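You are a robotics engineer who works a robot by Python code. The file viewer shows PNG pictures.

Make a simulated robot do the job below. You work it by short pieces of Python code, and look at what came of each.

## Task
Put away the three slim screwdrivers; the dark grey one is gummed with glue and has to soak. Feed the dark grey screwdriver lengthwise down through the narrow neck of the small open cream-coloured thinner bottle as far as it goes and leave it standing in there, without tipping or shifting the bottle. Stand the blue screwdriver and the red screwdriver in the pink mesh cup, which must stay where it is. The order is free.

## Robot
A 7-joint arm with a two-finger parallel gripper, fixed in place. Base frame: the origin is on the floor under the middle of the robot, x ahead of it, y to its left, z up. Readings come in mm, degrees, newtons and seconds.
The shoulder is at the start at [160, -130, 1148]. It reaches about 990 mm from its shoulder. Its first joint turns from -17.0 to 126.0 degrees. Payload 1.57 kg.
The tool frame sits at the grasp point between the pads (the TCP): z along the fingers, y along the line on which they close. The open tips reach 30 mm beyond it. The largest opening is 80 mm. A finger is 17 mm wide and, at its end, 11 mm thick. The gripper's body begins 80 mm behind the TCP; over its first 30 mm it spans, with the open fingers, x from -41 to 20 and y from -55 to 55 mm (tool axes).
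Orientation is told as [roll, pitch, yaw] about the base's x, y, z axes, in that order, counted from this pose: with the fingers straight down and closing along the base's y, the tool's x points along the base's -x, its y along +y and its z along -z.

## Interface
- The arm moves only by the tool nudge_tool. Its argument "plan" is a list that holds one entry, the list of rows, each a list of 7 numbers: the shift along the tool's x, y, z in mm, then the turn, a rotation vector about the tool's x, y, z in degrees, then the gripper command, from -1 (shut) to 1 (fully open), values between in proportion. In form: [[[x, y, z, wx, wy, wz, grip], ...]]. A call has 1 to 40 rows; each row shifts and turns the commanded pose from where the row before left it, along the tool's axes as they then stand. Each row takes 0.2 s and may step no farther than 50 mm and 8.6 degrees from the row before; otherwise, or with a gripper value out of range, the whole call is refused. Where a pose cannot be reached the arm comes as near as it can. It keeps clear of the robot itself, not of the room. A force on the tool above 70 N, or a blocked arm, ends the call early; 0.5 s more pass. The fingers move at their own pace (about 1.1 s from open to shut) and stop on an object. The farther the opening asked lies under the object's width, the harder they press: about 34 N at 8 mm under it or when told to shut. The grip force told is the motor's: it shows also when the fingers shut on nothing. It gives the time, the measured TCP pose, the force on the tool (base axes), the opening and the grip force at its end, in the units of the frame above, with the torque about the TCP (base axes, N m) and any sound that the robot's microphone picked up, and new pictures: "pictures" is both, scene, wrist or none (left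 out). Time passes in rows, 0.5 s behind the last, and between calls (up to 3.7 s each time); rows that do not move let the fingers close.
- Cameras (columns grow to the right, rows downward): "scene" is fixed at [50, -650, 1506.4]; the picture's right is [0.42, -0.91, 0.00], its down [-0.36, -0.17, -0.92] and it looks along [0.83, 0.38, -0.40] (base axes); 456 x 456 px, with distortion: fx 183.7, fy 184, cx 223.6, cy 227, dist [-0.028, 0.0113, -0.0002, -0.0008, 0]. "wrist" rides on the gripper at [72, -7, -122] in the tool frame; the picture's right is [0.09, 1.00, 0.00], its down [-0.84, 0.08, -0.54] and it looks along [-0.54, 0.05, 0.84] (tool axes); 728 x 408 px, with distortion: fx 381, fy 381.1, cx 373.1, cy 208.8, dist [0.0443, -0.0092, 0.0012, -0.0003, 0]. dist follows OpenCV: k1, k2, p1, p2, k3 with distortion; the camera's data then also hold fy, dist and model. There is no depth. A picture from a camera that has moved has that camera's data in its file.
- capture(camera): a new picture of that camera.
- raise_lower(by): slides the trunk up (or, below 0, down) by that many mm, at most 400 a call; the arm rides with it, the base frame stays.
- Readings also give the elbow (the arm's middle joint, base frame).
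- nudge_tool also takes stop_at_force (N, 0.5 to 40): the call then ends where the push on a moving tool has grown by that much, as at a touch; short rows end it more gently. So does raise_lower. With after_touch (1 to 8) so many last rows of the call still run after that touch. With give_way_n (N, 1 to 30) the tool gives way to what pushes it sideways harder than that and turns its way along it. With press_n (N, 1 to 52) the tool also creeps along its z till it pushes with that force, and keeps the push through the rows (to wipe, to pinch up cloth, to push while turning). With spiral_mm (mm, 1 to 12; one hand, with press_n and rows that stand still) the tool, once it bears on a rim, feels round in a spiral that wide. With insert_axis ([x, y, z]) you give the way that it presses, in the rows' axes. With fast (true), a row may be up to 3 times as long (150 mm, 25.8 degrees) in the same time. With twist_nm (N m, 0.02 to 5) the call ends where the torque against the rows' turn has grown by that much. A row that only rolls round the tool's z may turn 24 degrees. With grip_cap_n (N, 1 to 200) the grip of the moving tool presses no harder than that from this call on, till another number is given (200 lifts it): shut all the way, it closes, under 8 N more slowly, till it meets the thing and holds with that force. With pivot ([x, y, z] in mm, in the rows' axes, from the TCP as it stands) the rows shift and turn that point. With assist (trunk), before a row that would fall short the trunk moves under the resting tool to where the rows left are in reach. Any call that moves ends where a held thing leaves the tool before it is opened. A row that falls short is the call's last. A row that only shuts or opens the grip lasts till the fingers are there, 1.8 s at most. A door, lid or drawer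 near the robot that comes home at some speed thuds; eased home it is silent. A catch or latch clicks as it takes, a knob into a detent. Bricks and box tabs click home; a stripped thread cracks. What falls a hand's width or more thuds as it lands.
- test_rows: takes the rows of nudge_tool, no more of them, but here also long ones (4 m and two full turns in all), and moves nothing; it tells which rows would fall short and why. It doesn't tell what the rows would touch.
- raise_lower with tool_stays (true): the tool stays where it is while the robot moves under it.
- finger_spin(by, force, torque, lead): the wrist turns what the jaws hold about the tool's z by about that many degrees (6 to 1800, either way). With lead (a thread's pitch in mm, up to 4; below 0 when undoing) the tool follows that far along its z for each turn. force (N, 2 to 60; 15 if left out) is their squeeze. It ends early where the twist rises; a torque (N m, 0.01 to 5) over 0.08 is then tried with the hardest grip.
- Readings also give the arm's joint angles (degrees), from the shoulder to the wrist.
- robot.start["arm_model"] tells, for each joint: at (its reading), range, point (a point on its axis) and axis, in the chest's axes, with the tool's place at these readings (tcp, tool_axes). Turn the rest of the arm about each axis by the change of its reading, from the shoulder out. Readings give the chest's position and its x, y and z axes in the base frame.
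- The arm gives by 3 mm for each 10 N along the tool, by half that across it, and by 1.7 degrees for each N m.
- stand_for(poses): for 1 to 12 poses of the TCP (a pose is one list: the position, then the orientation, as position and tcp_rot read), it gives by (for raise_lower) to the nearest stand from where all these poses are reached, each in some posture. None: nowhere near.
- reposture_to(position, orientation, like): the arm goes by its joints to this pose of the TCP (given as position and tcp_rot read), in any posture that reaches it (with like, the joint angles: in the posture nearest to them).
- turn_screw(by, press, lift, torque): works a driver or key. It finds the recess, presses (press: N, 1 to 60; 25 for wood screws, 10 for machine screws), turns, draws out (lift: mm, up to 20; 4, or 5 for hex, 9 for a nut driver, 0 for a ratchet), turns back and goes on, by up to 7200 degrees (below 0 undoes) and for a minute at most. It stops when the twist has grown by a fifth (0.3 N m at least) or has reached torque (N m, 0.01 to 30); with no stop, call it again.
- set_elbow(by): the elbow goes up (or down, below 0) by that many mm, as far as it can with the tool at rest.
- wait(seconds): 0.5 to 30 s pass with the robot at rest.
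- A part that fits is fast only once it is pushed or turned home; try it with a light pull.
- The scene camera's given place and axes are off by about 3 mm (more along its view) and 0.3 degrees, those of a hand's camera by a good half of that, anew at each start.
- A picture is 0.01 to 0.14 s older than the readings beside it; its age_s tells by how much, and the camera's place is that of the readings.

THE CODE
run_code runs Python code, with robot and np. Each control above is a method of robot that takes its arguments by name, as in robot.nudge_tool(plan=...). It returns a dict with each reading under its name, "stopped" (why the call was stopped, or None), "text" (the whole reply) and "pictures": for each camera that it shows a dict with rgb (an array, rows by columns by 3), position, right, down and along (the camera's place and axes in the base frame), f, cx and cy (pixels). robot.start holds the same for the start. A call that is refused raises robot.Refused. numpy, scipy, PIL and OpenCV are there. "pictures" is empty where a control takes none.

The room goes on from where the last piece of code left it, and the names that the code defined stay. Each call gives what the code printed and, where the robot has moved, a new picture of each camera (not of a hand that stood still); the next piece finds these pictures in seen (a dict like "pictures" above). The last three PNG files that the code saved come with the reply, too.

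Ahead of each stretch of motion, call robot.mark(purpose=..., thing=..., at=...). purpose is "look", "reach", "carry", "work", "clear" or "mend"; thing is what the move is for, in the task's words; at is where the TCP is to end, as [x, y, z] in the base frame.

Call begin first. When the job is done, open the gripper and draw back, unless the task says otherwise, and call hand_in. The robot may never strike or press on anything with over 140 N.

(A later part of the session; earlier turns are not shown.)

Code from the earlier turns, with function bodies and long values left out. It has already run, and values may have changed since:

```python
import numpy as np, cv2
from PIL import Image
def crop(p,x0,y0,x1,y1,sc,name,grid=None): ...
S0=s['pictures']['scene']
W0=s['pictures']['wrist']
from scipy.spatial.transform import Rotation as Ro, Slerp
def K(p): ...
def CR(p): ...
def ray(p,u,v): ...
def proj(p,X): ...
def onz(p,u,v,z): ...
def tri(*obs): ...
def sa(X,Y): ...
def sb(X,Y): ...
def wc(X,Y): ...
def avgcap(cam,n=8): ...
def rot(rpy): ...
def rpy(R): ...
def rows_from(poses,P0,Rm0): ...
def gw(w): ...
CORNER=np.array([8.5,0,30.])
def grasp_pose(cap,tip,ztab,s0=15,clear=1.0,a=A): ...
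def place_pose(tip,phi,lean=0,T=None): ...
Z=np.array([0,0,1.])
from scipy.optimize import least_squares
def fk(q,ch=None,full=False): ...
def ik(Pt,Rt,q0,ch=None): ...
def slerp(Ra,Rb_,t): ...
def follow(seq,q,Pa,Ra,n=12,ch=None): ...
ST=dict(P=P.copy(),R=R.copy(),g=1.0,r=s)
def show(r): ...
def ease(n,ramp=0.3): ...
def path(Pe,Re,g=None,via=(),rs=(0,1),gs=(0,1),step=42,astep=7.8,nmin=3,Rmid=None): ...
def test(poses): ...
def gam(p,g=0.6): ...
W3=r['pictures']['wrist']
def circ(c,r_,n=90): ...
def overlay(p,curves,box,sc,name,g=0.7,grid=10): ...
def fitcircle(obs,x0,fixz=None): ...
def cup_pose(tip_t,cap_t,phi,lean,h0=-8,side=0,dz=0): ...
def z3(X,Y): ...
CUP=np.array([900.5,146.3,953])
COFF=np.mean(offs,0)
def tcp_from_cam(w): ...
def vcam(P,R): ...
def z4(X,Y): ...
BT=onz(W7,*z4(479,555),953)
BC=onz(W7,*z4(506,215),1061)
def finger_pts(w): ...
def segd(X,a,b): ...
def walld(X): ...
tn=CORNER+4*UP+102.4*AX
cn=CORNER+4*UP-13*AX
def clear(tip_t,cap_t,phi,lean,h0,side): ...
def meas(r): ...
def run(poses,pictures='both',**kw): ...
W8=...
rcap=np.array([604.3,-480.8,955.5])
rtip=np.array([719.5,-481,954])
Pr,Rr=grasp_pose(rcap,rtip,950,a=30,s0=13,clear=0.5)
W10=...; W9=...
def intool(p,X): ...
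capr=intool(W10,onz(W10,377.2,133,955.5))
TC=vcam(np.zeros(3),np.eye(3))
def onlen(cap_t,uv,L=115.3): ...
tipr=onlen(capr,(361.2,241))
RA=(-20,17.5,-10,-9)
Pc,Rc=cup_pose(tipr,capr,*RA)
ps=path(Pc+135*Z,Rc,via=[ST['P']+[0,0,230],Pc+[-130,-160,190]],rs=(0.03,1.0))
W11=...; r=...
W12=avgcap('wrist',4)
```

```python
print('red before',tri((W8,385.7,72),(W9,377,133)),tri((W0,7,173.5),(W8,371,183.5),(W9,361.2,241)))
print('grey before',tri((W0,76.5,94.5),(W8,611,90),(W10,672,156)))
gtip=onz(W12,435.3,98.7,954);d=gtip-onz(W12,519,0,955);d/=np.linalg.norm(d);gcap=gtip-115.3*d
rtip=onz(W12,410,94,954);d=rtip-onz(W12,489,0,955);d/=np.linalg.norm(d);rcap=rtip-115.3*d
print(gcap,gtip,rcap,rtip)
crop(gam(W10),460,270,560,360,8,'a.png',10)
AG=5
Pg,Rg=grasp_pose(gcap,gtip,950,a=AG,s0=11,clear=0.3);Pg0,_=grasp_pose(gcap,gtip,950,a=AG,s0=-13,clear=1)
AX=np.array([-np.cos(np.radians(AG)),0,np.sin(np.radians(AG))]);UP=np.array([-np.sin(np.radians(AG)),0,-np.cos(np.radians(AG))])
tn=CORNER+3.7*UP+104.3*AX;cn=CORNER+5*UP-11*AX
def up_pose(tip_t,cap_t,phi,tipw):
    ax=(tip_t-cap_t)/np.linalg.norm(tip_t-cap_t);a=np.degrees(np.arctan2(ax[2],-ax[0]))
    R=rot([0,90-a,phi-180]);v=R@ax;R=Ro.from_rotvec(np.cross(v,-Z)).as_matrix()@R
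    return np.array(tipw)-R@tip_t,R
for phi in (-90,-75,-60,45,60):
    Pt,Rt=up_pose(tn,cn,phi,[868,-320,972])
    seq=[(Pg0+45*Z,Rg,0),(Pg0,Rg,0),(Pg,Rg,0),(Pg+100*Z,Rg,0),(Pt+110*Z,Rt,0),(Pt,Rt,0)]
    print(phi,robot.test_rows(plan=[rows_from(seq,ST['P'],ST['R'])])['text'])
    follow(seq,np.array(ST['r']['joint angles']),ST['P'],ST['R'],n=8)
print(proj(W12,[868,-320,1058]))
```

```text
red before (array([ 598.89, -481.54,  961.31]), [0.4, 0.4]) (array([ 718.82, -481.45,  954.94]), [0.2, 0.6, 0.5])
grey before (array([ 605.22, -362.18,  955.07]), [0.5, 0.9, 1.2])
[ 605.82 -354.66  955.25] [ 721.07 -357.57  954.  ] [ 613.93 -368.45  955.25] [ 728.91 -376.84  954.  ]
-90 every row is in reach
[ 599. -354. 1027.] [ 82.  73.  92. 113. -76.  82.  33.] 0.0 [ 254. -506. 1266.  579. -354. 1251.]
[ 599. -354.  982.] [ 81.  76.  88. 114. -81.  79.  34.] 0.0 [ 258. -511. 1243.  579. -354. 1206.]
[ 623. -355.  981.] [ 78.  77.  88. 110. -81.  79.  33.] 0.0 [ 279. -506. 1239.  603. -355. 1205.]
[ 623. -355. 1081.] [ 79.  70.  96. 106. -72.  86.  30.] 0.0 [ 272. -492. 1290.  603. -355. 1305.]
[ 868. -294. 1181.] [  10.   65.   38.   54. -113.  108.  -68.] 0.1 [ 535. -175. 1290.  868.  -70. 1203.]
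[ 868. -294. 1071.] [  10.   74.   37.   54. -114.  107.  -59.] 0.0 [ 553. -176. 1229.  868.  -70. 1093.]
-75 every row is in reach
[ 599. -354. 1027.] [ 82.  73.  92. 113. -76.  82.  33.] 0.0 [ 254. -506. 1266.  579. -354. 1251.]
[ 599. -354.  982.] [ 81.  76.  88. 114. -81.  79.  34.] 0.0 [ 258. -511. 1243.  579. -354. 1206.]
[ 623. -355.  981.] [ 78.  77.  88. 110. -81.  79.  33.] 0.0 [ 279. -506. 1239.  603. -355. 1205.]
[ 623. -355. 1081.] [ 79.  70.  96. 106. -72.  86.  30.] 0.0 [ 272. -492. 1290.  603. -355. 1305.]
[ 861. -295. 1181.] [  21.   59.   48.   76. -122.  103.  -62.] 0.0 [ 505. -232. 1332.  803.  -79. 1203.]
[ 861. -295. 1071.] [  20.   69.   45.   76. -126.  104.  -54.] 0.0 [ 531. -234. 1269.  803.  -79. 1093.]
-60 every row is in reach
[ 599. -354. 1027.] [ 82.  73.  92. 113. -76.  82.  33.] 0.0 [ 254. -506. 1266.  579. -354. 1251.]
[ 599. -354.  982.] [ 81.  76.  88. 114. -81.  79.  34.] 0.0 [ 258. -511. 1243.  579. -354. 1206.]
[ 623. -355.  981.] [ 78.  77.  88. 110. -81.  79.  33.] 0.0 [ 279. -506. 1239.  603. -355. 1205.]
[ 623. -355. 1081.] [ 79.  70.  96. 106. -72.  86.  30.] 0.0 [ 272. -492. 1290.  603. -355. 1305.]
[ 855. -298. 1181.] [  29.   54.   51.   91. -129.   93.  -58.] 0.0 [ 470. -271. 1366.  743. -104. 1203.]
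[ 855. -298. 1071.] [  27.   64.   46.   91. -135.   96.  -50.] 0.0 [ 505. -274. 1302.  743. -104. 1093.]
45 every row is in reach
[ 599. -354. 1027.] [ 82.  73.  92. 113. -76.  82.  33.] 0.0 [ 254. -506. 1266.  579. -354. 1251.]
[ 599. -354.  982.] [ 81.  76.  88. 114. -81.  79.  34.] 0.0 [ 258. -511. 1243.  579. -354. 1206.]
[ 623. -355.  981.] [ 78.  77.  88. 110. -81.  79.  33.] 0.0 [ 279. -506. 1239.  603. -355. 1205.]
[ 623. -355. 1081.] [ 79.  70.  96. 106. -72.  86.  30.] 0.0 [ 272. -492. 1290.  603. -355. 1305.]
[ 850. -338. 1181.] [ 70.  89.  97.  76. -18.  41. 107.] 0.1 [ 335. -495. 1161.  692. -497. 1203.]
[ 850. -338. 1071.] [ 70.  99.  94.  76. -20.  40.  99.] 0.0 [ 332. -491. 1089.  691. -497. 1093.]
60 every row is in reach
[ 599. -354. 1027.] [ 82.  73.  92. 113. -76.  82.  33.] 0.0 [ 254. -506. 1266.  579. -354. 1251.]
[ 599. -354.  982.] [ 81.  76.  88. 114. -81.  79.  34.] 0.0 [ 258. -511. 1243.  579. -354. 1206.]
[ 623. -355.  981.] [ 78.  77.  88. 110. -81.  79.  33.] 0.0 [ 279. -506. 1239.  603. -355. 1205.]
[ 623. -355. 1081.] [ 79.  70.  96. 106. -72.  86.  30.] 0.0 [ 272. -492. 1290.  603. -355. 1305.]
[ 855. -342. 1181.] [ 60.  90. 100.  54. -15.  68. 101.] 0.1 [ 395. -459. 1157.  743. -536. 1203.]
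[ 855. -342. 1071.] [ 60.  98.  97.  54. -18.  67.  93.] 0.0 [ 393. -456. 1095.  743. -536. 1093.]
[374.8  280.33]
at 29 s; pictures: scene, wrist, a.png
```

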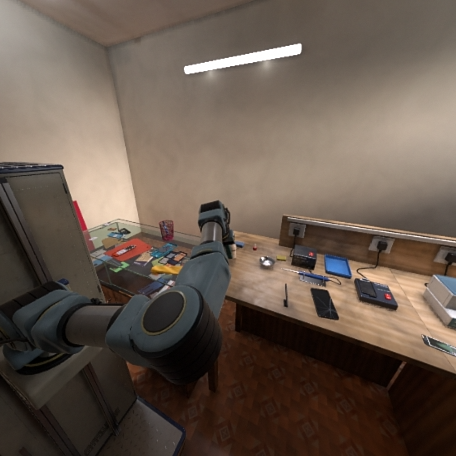

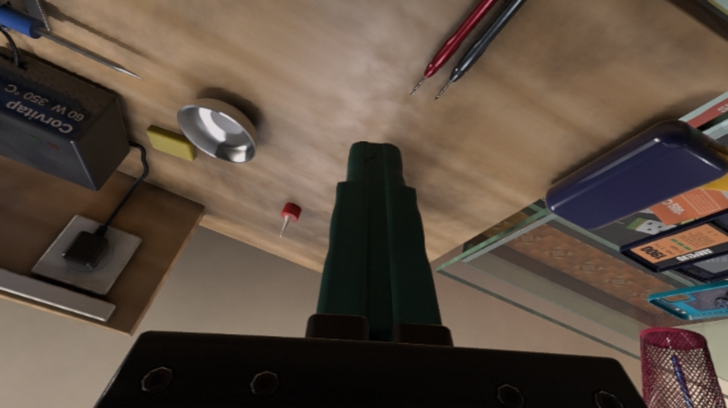

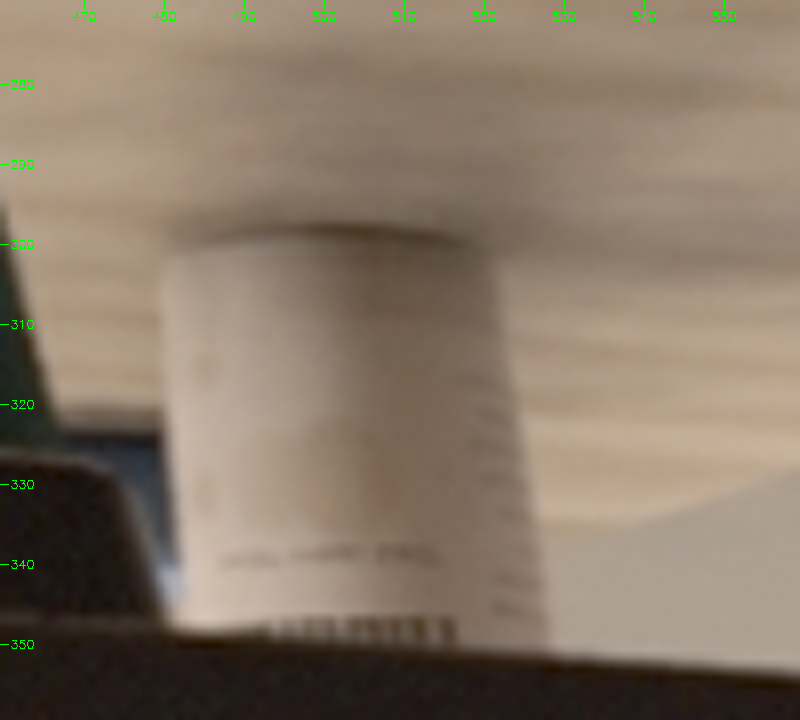

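```python
robot.mark(purpose='mend',thing='dark grey screwdriver',at=Pg.tolist())
r=run(path(ST['P']+[-20,0,-12],ST['R'],gw(19),gs=(0,0.4),nmin=2),pictures='wrist')
W13=avgcap('wrist',4)
ps=path(Pg0+35*Z,Rg,via=[Pg0+80*Z])
if test(ps):
    r=run(ps);W14=avgcap('wrist',4)
crop(gam(W13,.8),320,170,420,300,8,'a.png',10)
overlay(W14,[[gcap],[gtip],[rcap],[rtip]],(280,60,480,320),4,'b.png')
```

```text
{'stopped': None, 'time_s': 29.8, 'position': [616.0, -404.4, 1111.1], 'tcp_rot': [-13.4, -25.2, 24.3], 'force': [0.5, 0.2, 0.5], 'wrist_torque': [-0.03, 0.02, -0.02], 'gripper_width': 19.0, 'grasp_force': 0.0, 'joint angles': [93.2, 75.2, 104.2, 116.7, -85.4, 71.5, 6.9], 'elbow': [178.7, -517.0, 1258.5]}
{"joints allow a turn about the tool's z of": [260.0, -180.0]}
err [-0.55 -1.13  1.4 ] [-0.07 -0.09  0.1 ]
7 every row is in reach
{'stopped': None, 'time_s': 31.7, 'position': [599.2, -354.5, 1016.2], 'tcp_rot': [-0.1, -5.1, -1.4], 'force': [-0.9, 0.2, -0.1], 'wrist_torque': [-0.01, 0.03, -0.01], 'gripper_width': 19.0, 'grasp_force': 0.1, 'joint angles': [81.7, 73.9, 91.7, 113.5, -77.4, 80.9, 33.2], 'elbow': [254.1, -506.8, 1263.2]}
{"joints allow a turn about the tool's z of": [240.0, -200.0]}
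err [ 0.02  0.22 -0.79] [-0.07 -0.08 -0.01]
at 32 s; pictures: scene, wrist, a.png, b.png
```

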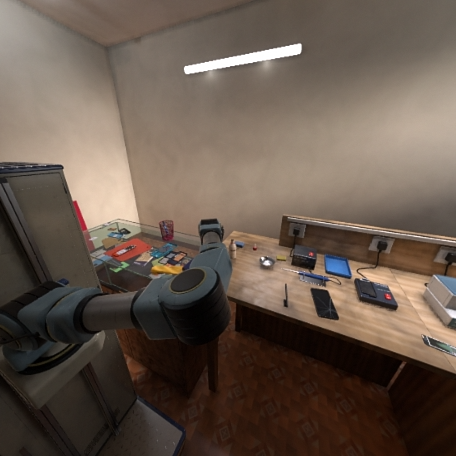

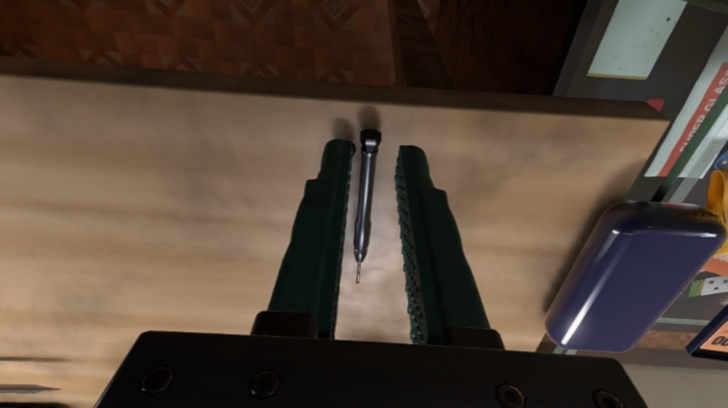

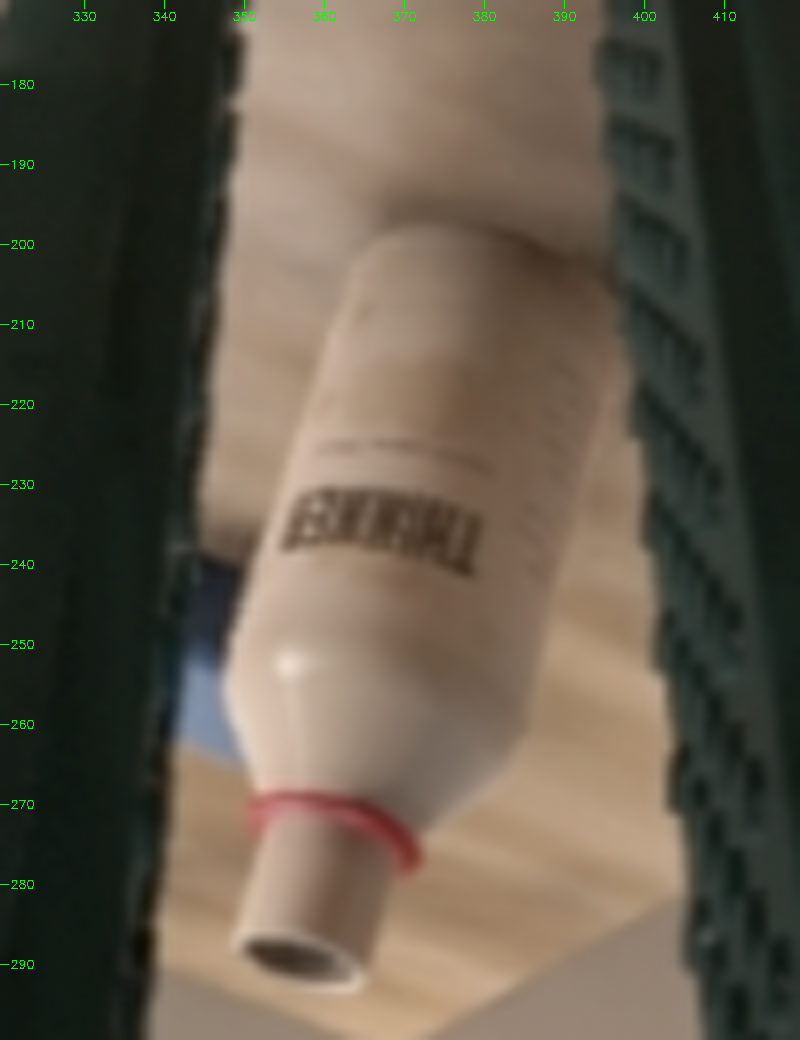

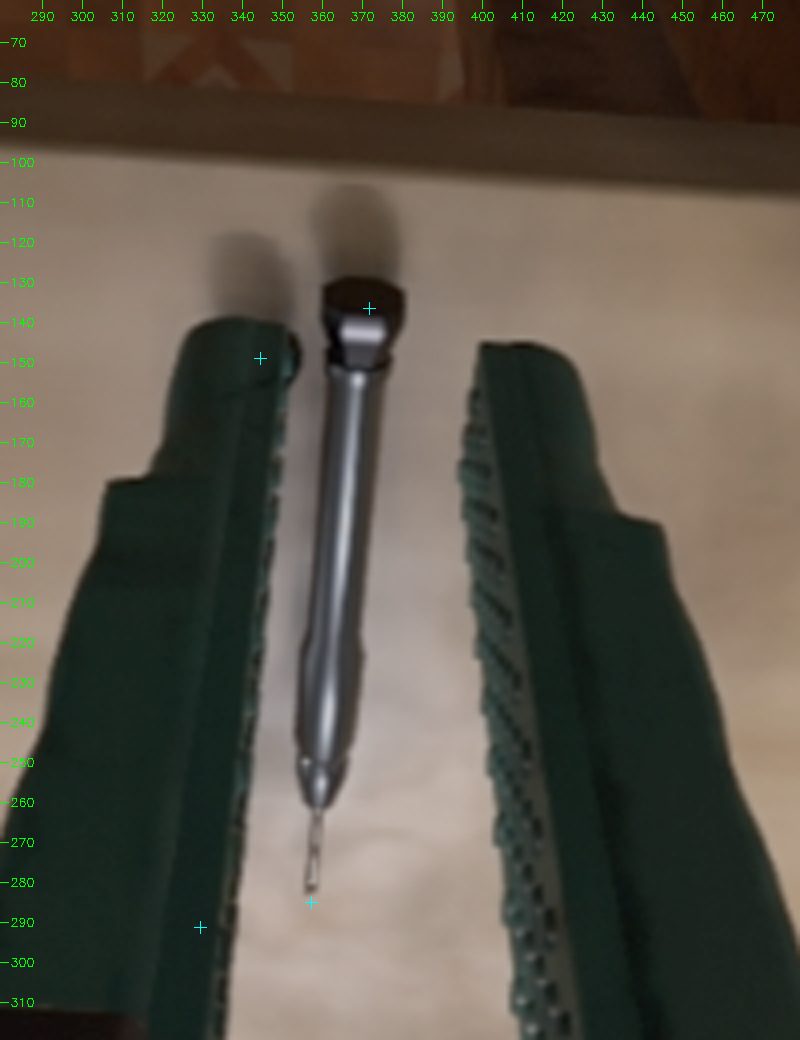

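```python
print(tri((W12,435.3,98.7),(W14,357,283)))
gcap=onz(W14,370,134.5,955.3);gtip=onz(W14,357,283,954);print(gcap,gtip,np.linalg.norm(gcap-gtip))
print(tcp_from_cam(W14)[0],ST['P'],fk(np.array(r['joint angles']),np.array(r['chest position']))[0])
ST['P'][:2]=tcp_from_cam(W14)[0][:2]
Pg,Rg=grasp_pose(gcap,gtip,950,a=AG,s0=11,clear=0.3);Pg0,_=grasp_pose(gcap,gtip,950,a=AG,s0=-12.5,clear=1.5)
g=ST['g'];dv=Pg-Pg0
ps=[(Pg0+h*Z,Rg,g) for h in (26,16,7,2)]+[(Pg0+t*dv,Rg,g) for t in (0.08,0.22,0.38,0.54,0.7,0.84,0.94,1)]
robot.mark(purpose='mend',thing='dark grey screwdriver',at=Pg.tolist())
r=run(ps,stop_at_force=4)
W15=avgcap('wrist',4);print('corner',ST['P']+ST['R']@CORNER)
overlay(W15,[[gcap],[gtip]],(280,80,480,340),4,'b.png')
```

```text
(array([ 722.18, -357.41,  951.84]), [0.6, 0.6])
[ 604.72 -355.67  955.3 ] [ 718.92 -357.8   954.  ] 114.22985904175137
[ 598.18 -354.03 1015.47] [ 598.68 -354.4  1016.35] [ 599.02 -354.93 1017.3 ]
{'stopped': None, 'time_s': 34.9, 'position': [621.9, -356.4, 980.5], 'tcp_rot': [-0.1, -4.9, -1.1], 'force': [0.1, 0.0, -0.6], 'wrist_torque': [-0.04, 0.04, -0.02], 'gripper_width': 19.0, 'grasp_force': 0.0, 'joint angles': [78.3, 76.4, 87.3, 110.3, -80.8, 78.7, 32.5], 'elbow': [277.8, -506.0, 1241.8]}
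{"joints allow a turn about the tool's z of": [240.0, -200.0]}
err [ 0.24 -0.9   0.25] [-0.09  0.12 -0.08]
corner [ 615.78 -356.21  950.39]
at 35 s; pictures: scene, wrist, b.png
```

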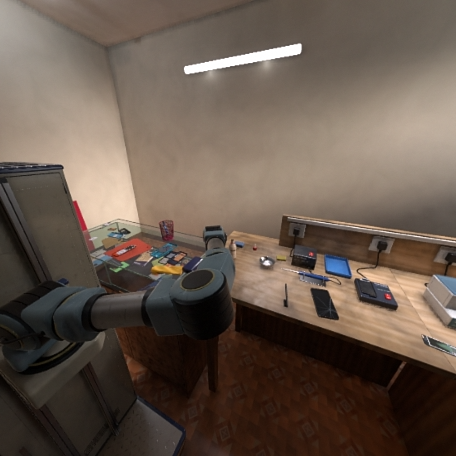

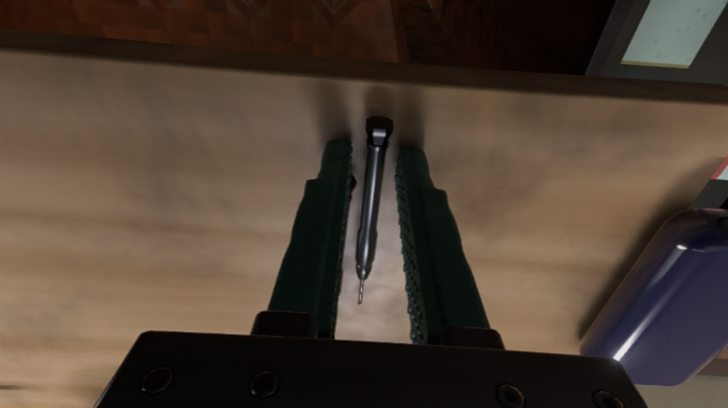

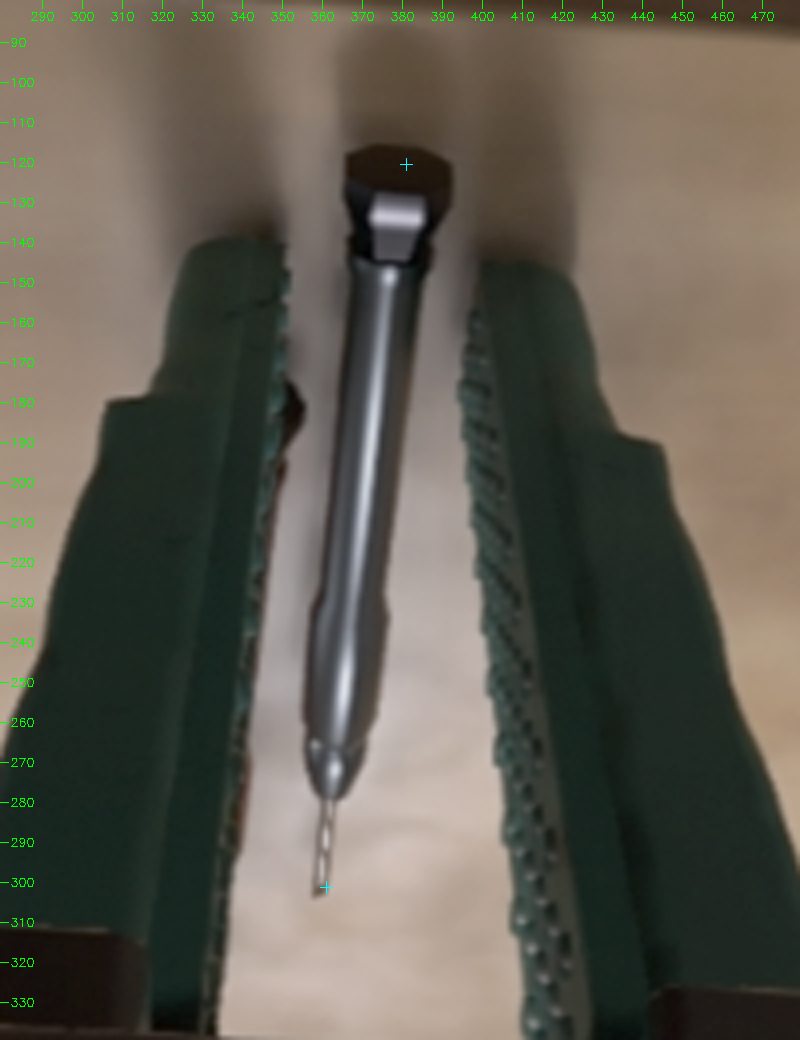

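```python
def height_by_len(p,cuv,tuv,L=115.3):
    a,b=tcp_from_cam(p);cz=(a+b@CORNER)[2]
    o=least_squares(lambda h:np.linalg.norm(onz(p,*cuv,cz+h[0]+.6)-onz(p,*tuv,cz+h[0]-.6))-L,[4.]);return o.x[0],cz
print('blue',height_by_len(W3,(378,117),(360.3,274)))
print('red',height_by_len(W10,(377.2,133),(361.2,241)))
print('grey',height_by_len(W15,(379,122.3),(359,303.3)))
print('grey hover',height_by_len(W14,(370,134.3),(357,283)))
print(tri((W12,435.3,98.7),(W14,357,283),(W15,359,303.3)))
```

```text
blue (np.float64(4.184545640313812), np.float64(950.4062675146539))
red (np.float64(4.146100980610541), np.float64(949.9640219969976))
grey (np.float64(3.472796592727607), np.float64(951.2442771024271))
grey hover (np.float64(-31.806901405800982), np.float64(984.8335038057261))
(array([ 720.27, -358.12,  954.07]), [0.7, 1.0, 0.8])
at 35 s; pictures: none, as the robot has not moved
```

```python
Pq=ST['P']+[-0.3,0.3,-1.2]
robot.mark(purpose='reach',thing='dark grey screwdriver',at=Pq.tolist())
r=run([(Pq,ST['R'],gw(14)),(Pq,ST['R'],-1)],grip_cap_n=18,pictures='wrist');W16=r['pictures']['wrist']
crop(gam(W16),280,80,480,340,4,'a.png',10)
if 7<r['gripper_width']<12:
    Pt,Rt=up_pose(tn,cn,45,[868,-320,972])
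    robot.mark(purpose='carry',thing='dark grey screwdriver',at=Pt.tolist())
    r=run([(ST['P']+h*Z,ST['R'],-1) for h in (3,11,21,28)]);W17=avgcap('wrist',4)
    crop(gam(W17),280,80,480,340,4,'b.png',10)
```

```text
{'stopped': None, 'time_s': 35.8, 'position': [621.9, -355.9, 980.1], 'tcp_rot': [0.1, -5.0, -1.1], 'force': [0.8, 0.8, 3.5], 'wrist_torque': [0.04, 0.01, -0.04], 'gripper_width': 8.1, 'grasp_force': 24.2, 'joint angles': [78.3, 76.4, 87.3, 110.3, -80.8, 78.5, 32.4], 'elbow': [277.8, -506.0, 1241.8]}
{"joints allow a turn about the tool's z of": [240.0, -200.0]}
err [ 0.2  -0.58  0.25] [0.08 0.   0.  ]
{'stopped': None, 'time_s': 37.1, 'position': [622.3, -356.8, 1006.7], 'tcp_rot': [0.1, -5.0, -1.1], 'force': [-1.0, 0.0, -0.3], 'wrist_torque': [-0.03, 0.0, 0.01], 'gripper_width': 8.0, 'grasp_force': 23.9, 'joint angles': [78.7, 74.3, 89.7, 109.6, -77.8, 80.3, 31.6], 'elbow': [274.5, -503.9, 1253.8]}
{"joints allow a turn about the tool's z of": [240.0, -200.0]}
err [ 0.47 -0.29 -0.61] [ 0.12 -0.01 -0.04]
at 37 s; pictures: scene, wrist, a.png, b.png
```

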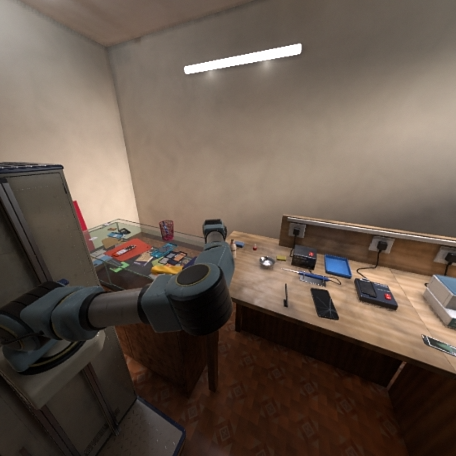

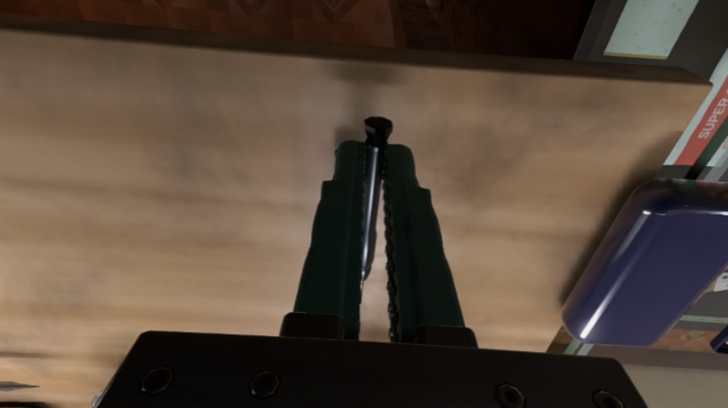

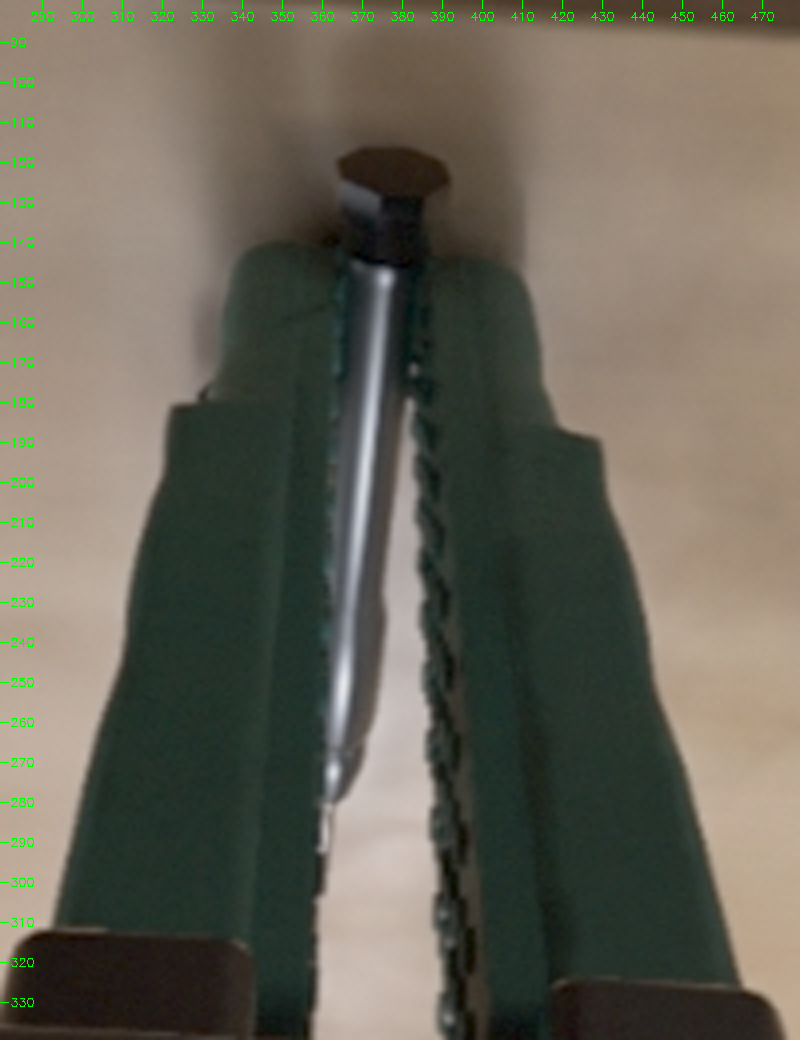

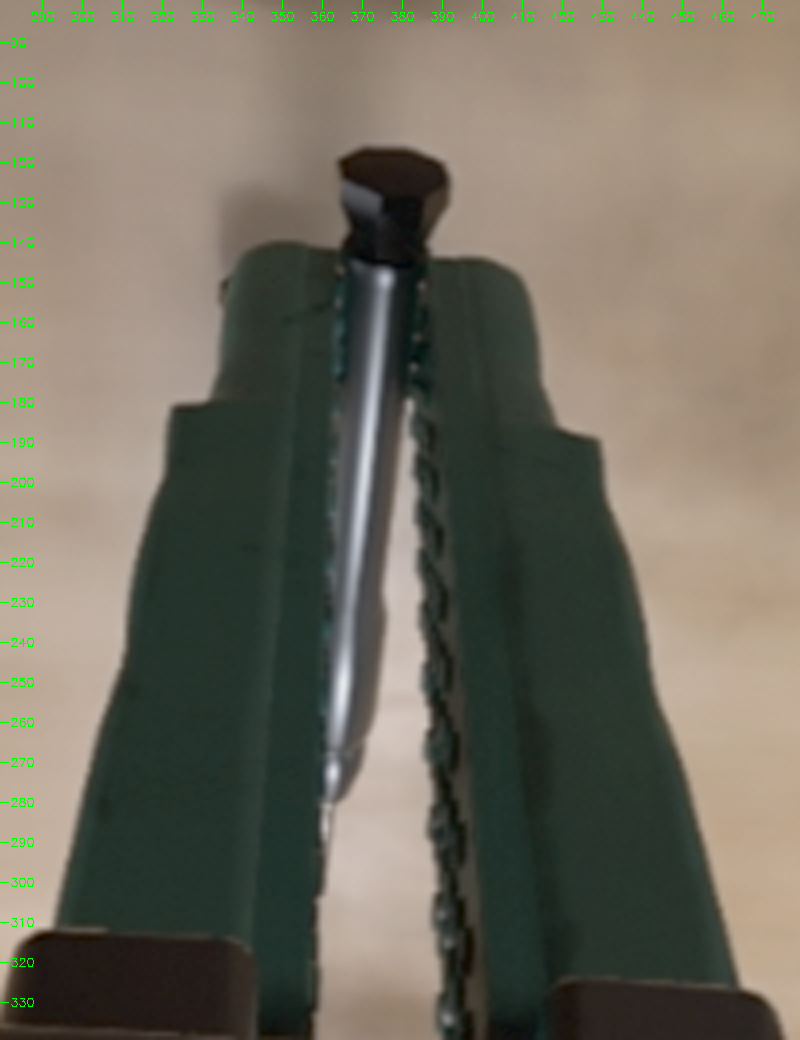

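```python
def z8(x0,y0): return lambda X,Y:(x0+X/8-.5,y0+Y/8-.5)
f13=z8(320,170);f10=z8(460,270);f8=z8(460,230)
edges=[(W13,f13(335,310)),(W13,f13(290,450)),(W13,f13(243,600)),(W13,f13(598,420)),(W13,f13(562,560)),(W13,f13(532,700)),(W10,f10(162,290)),(W10,f10(170,450)),(W10,f10(180,570)),(W10,f10(499,290)),(W10,f10(527,450)),(W10,f10(549,620)),(W8,f8(422,260)),(W8,f8(455,480))]
def lined(p,uv,c):
    o,d=ray(p,*uv);n=np.cross(d,Z);n/=np.linalg.norm(n);return abs(np.dot(n[:2],c-o[:2]))
def fb(x):
    out=[lined(p,uv,x[:2])-x[3] for p,uv in edges]
    out+=list(proj(W13,x[:3])-f13(299,956))
    out+=[0.4*(np.linalg.norm(onz(p,*uv,950)[:2]-x[:2])-(x[3]-1.5)) for p,uv in [(W10,f10(335,232)),(W8,f8(270,170)),(W13,f13(490,230))]]
    return np.array(out)
o=least_squares(fb,[868,-320,1058,20]);print(o.x,o.fun);BM=o.x[:3].copy()
print((proj(S0,BM)-[189.5,219.5])*8)
dist=np.dot(BM-W13['position'],CR(W13)[:,2]);print('mm/px',dist/381)
# in-hand pose: fingers touched the bench at closing
Rl=rot([0,-5,0]);Pl=-Rl@CORNER;VL=vcam(Pl,Rl)
for h in (3.5,4.3,5):
    a=onz(VL,377.5,122.3,h+.6);b=onz(VL,359,303.5,h-.6);print(h,Rl.T@(a-Pl),Rl.T@(b-Pl),np.linalg.norm(a-b))
crop(gam(W17),340,230,400,320,12,'a.png',10);crop(gam(W15),340,230,400,320,12,'b.png',10);crop(gam(W13,.9),340,262,380,300,20,'c.png',5)
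```

```text
[ 871.49 -330.1  1054.13   20.9 ] [-0.05 -0.13 -0.38 -0.36 -0.22  0.7  -0.33  0.51  0.64 -0.71 -0.18 -0.52
  0.2   0.64 -0.7  -0.2  -0.13  0.68 -0.07]
[351.08 160.45]
mm/px 1.044297920204906
3.5 [18.36  0.1  25.02] [-96.84   0.64  36.3 ] 115.74742418860441
4.3 [18.66  0.06 24.19] [-95.89   0.6   35.42] 115.10423933359803
5 [18.92  0.03 23.47] [-95.07   0.57  34.64] 114.54145290637523
at 37 s; pictures: a.png, b.png, c.png
```

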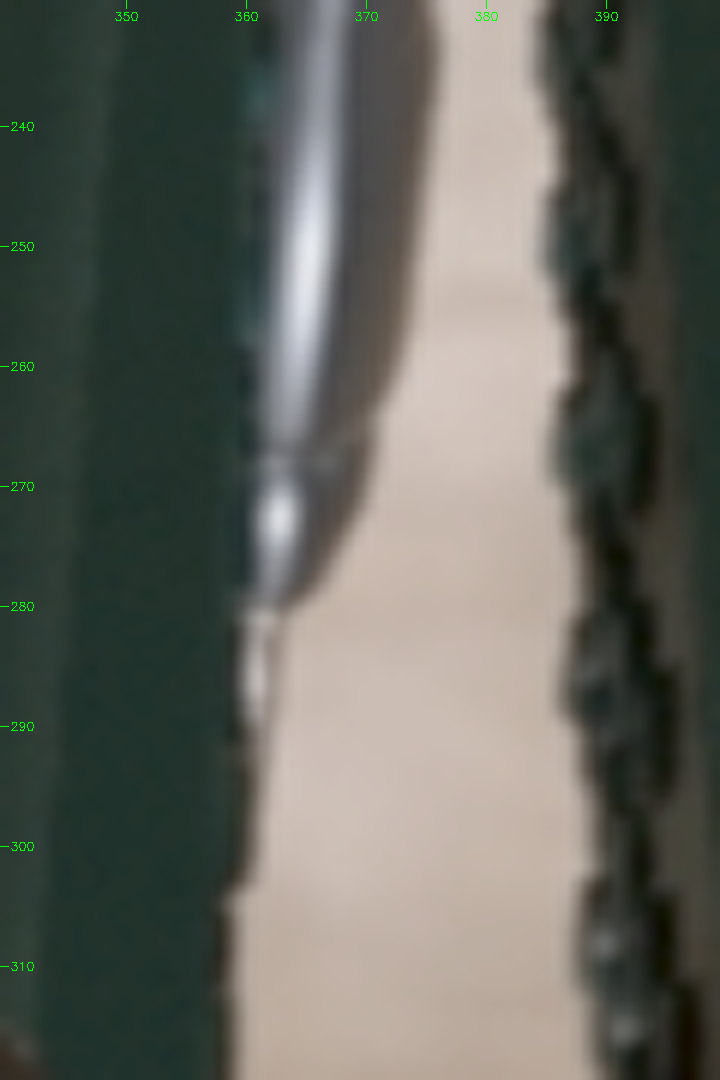

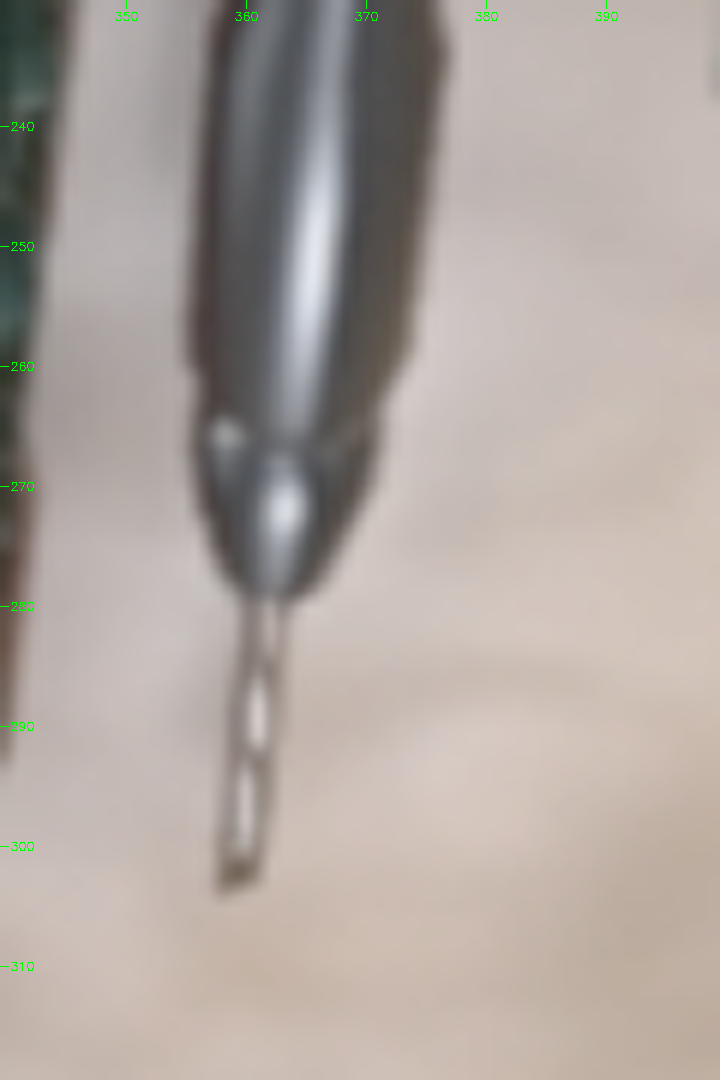

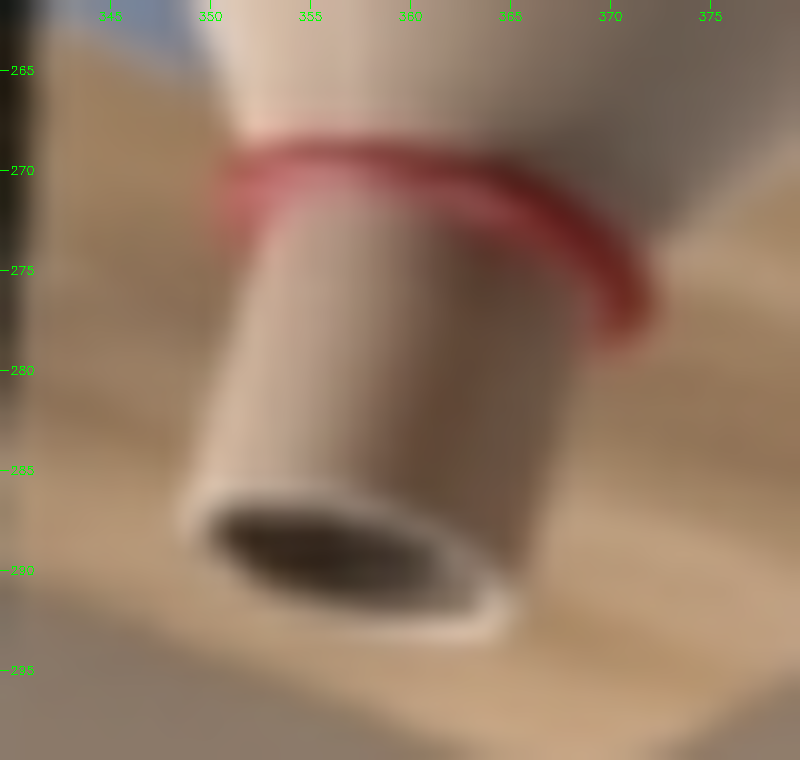

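```python
a=onz(VL,377.5,122.3,4.75);b=onz(VL,358.9,303.4,3.55);capg=Rl.T@(a-Pl);tipg=Rl.T@(b-Pl);print(capg,tipg)
PHI=48
Pt,Rt=up_pose(tipg,capg,PHI,BM+20*Z);Ph=Pt-9.5*Rt[:,1]
print(proj(vcam(Ph,Rt),BM))
ps=path(Ph,Rt,via=[ST['P']+[10,0,150],Ph+[-90,0,35]],rs=(0.02,0.97),step=30,astep=7)
for p,r_,g in ps: print(p.round(),(p+r_@tipg).round(),(p+r_@COFF).round(),(p-225*r_[:,2]).round())
if test(ps+[(Pt-105*Z,Rt,-1)]):
    robot.mark(purpose='carry',thing='dark grey screwdriver',at=(Pt-105*Z).tolist())
    r=run(ps)
    W18=avgcap('wrist',6);a,b=tcp_from_cam(W18)
    overlay(W18,[circ(BM,7.5),[a+b@tipg],[a+b@capg]],(280,90,480,350),4,'a.png')
    crop(gam(W18,.8),340,270,410,345,13,'b.png',10)
```

```text
[18.6   0.07 24.35] [-95.99   0.55  35.58]
[372.14 324.84]
[ 622. -356. 1014.] [ 721. -358.  987.] [ 540. -361. 1130.] [ 603. -356. 1238.]
[ 624. -356. 1032.] [ 723. -358. 1004.] [ 542. -362. 1147.] [ 606. -357. 1256.]
[ 630. -356. 1057.] [ 728. -361. 1027.] [ 550. -363. 1174.] [ 615. -366. 1281.]
[ 637. -355. 1079.] [ 734. -365. 1046.] [ 561. -365. 1198.] [ 629. -382. 1302.]
[ 644. -355. 1095.] [ 738. -369. 1057.] [ 571. -368. 1215.] [ 641. -399. 1315.]
[ 651. -354. 1107.] [ 743. -373. 1065.] [ 581. -371. 1229.] [ 651. -415. 1323.]
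[ 658. -353. 1117.] [ 746. -376. 1070.] [ 591. -375. 1240.] [ 660. -432. 1328.]
[ 665. -353. 1126.] [ 750. -378. 1074.] [ 600. -379. 1249.] [ 667. -448. 1330.]
[ 672. -352. 1134.] [ 753. -380. 1077.] [ 609. -383. 1257.] [ 673. -463. 1330.]
[ 679. -352. 1141.] [ 755. -381. 1079.] [ 618. -387. 1264.] [ 677. -477. 1327.]
[ 687. -351. 1147.] [ 758. -381. 1080.] [ 626. -391. 1269.] [ 680. -491. 1323.]
[ 694. -350. 1153.] [ 761. -381. 1081.] [ 634. -396. 1273.] [ 682. -503. 1318.]
[ 701. -350. 1158.] [ 763. -379. 1082.] [ 642. -400. 1277.] [ 682. -514. 1311.]
[ 709. -349. 1163.] [ 766. -377. 1082.] [ 650. -404. 1279.] [ 681. -523. 1303.]
[ 717. -349. 1167.] [ 769. -374. 1082.] [ 657. -408. 1281.] [ 680. -530. 1294.]
[ 725. -348. 1171.] [ 772. -371. 1083.] [ 664. -411. 1282.] [ 678. -536. 1285.]
[ 734. -348. 1174.] [ 776. -367. 1083.] [ 672. -414. 1283.] [ 675. -540. 1275.]
[ 743. -347. 1177.] [ 780. -362. 1083.] [ 679. -417. 1282.] [ 672. -541. 1265.]
[ 752. -346. 1180.] [ 786. -357. 1083.] [ 686. -420. 1281.] [ 669. -541. 1255.]
[ 763. -346. 1182.] [ 792. -351. 1084.] [ 694. -422. 1280.] [ 666. -539. 1245.]
[ 774. -345. 1183.] [ 800. -345. 1084.] [ 703. -423. 1278.] [ 664. -534. 1235.]
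[ 787. -345. 1184.] [ 809. -338. 1084.] [ 712. -424. 1275.] [ 663. -528. 1225.]
[ 803. -344. 1183.] [ 822. -331. 1084.] [ 725. -424. 1271.] [ 666. -520. 1214.]
[ 824. -343. 1180.] [ 842. -325. 1081.] [ 743. -424. 1264.] [ 676. -512. 1204.]
[ 841. -343. 1175.] [ 858. -324. 1076.] [ 760. -424. 1259.] [ 691. -509. 1197.]
[ 847. -343. 1173.] [ 864. -324. 1074.] [ 766. -424. 1257.] [ 697. -509. 1195.]
27 every row is in reach
{'stopped': None, 'time_s': 42.8, 'position': [847.4, -343.2, 1174.3], 'tcp_rot': [-3.2, 84.1, -135.2], 'force': [0.4, 0.6, 0.0], 'wrist_torque': [-0.05, 0.02, -0.03], 'gripper_width': 8.0, 'grasp_force': 23.7, 'joint angles': [69.0, 88.4, 95.7, 72.4, -14.2, 46.0, 104.2], 'elbow': [340.6, -493.1, 1161.4]}
{"joints allow a turn about the tool's z of": [110.0, -280.0]}
err [ 0.23 -0.5   0.95] [-0.16  0.28  0.03]
at 43 s; pictures: scene, wrist, a.png, b.png
```

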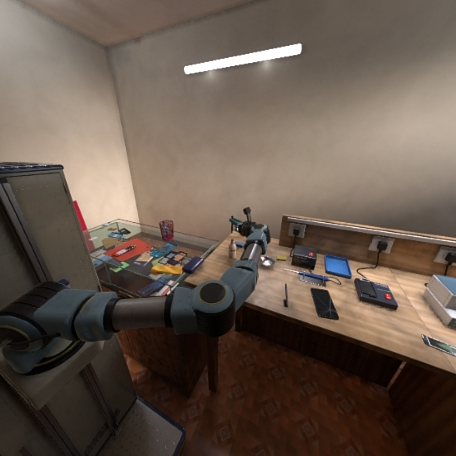

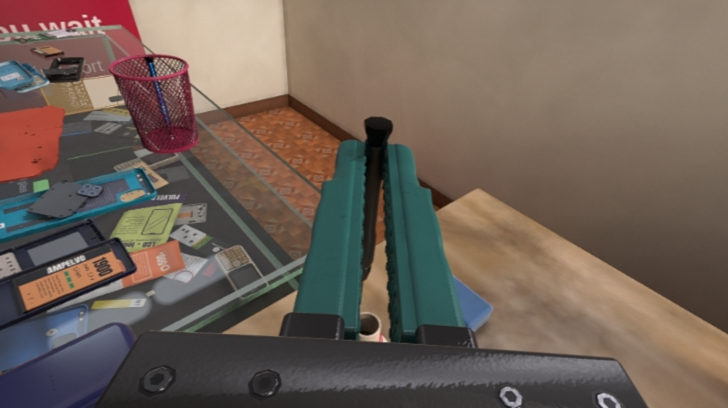

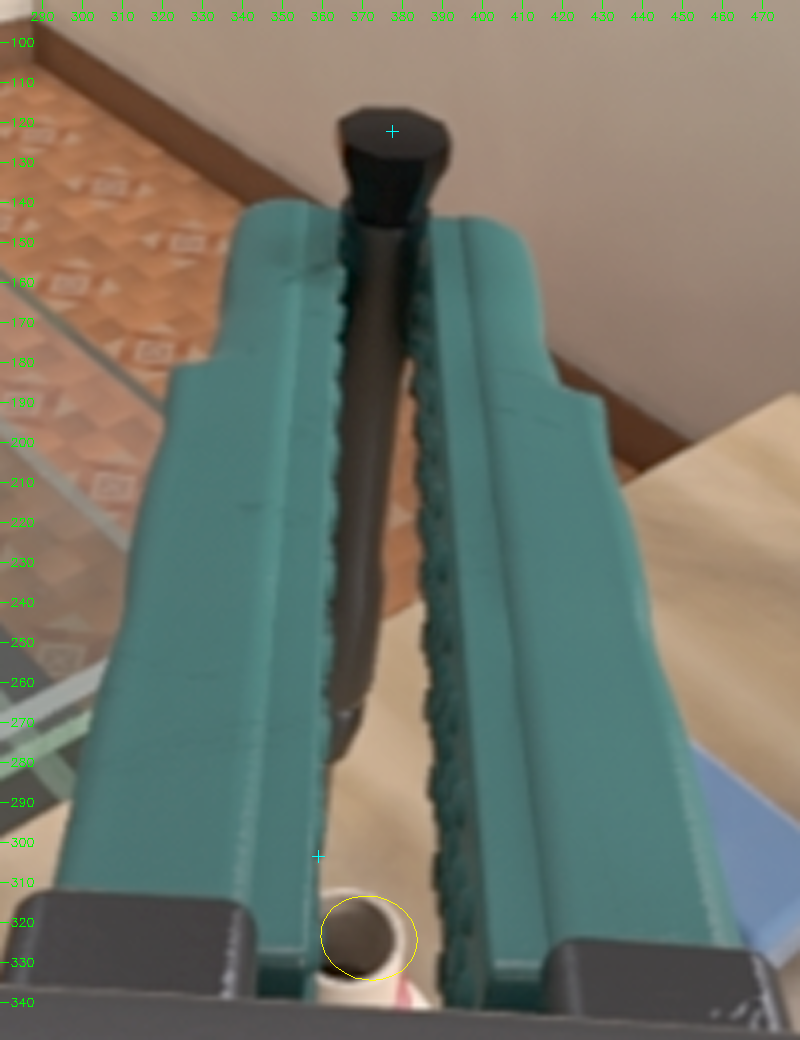

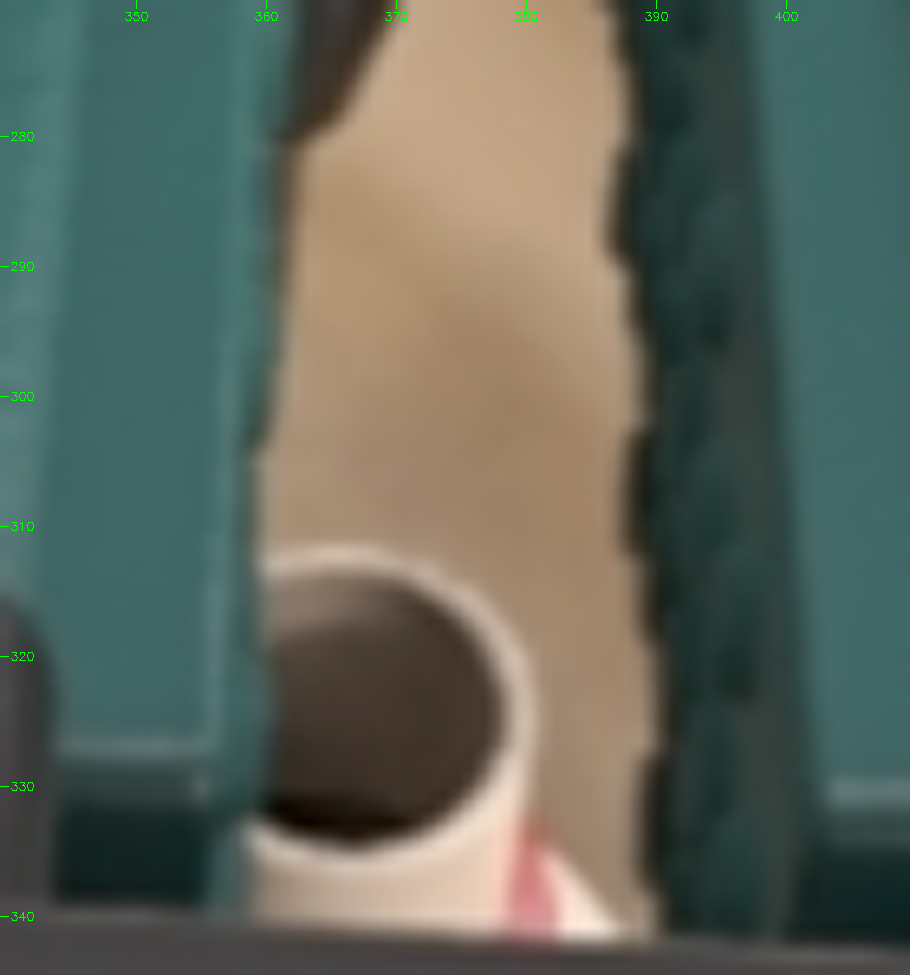

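```python
f18=lambda X,Y:(340+X/13-.5,270+Y/13-.5)
in18=[f18(*p) for p in [(275,580),(345,568),(420,585),(480,635),(507,715),(490,780),(435,830),(355,850),(290,838)]]
for z in (1052,1054,1056):
    x,e=fitcircle([(W18,in18)],[*BM[:2],z,7.5],fixz=z);print(z,x,e,proj(W18,[*x[:2],z]))
uv18=proj(W18,[*x[:2],z])
BM,e=tri((W18,*uv18),(W13,356.9,289.4));print(BM,e)
a,b=tcp_from_cam(W18);print('tip',a+b@tipg,'cap',a+b@capg)
pf,rf=fk(np.array(r['joint angles']),np.array(r['chest position']));print('fk axis',rf@(tipg-capg),'read',rot(r['tcp_rot'])@(tipg-capg))
print('body edges',[round(lined(p,uv,BM[:2]),1) for p,uv in edges])
S18=avgcap('scene',6);overlay(S18,[[a+b@tipg],[a+b@capg],[BM]],(212,205,262,265),14,'a.png')
```

```text
1052 [ 869.82 -327.03 1052.      7.8 ] [-0.01 -0.01  0.08 -0.02 -0.08  0.05  0.01  0.03 -0.03] [366.18 323.73]
1054 [ 868.81 -327.98 1054.      7.73] [-0.01 -0.01  0.08 -0.02 -0.08  0.05  0.01  0.03 -0.03] [366.18 323.73]
1056 [ 867.8  -328.93 1056.      7.65] [-0.01 -0.01  0.08 -0.02 -0.08  0.05  0.01  0.03 -0.03] [366.18 323.73]
[ 867.76 -329.61 1056.  ] [0.6, 0.6]
tip [ 863.86 -324.8  1074.8 ] cap [ 864.44 -324.48 1189.94]
fk axis [  -0.2    -0.43 -115.14] read [  -0.53   -0.32 -115.14]
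body edges [np.float64(22.1), np.float64(22.0), np.float64(21.8), np.float64(18.9), np.float64(19.0), np.float64(19.9), np.float64(22.3), np.float64(23.1), np.float64(23.2), np.float64(18.2), np.float64(18.7), np.float64(18.4), np.float64(19.1), np.float64(19.6)]
at 43 s; pictures: a.png
```

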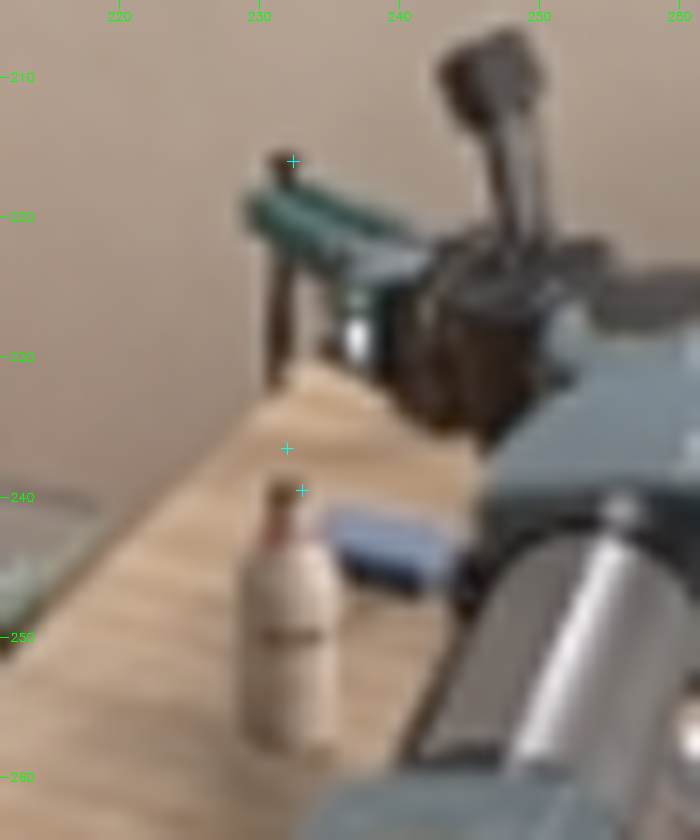

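```python
BM=onz(W18,*uv18,1055.5)
ST['P'],ST['R']=tcp_from_cam(W18)
Pt,Rt=up_pose(tipg,capg,PHI,BM)
ps=path(Pt-18*Z,Rt,via=[Pt+14*Z,Pt+5*Z],step=8)
r=run(ps,stop_at_force=2)
W19=avgcap('wrist',6);a,b=tcp_from_cam(W19);print('tip',a+b@tipg,BM)
overlay(W19,[circ(BM,7.7),[a+b@tipg],[a+b@(tipg+(capg-tipg)*18/115.2)]],(340,245,410,320),13,'a.png',g=.8)
crop(gam(W19,.8),340,245,410,320,13,'b.png',10)
```

```text
{'stopped': None, 'time_s': 44.9, 'position': [851.9, -345.9, 1136.1], 'tcp_rot': [-1.1, 84.6, -133.2], 'force': [0.0, 0.4, -0.2], 'wrist_torque': [0.0, -0.01, -0.02], 'gripper_width': 8.0, 'grasp_force': 24.3, 'joint angles': [68.7, 91.8, 94.4, 71.5, -14.2, 46.1, 100.4], 'elbow': [343.8, -490.6, 1141.1]}
{"joints allow a turn about the tool's z of": [110.0, -220.0]}
err [ 1.    1.65 -0.5 ] [ 0.08 -0.21 -0.09]
tip [ 869.03 -327.28 1037.  ] [ 868.05 -328.69 1055.5 ]
at 45 s; pictures: scene, wrist, a.png, b.png
```

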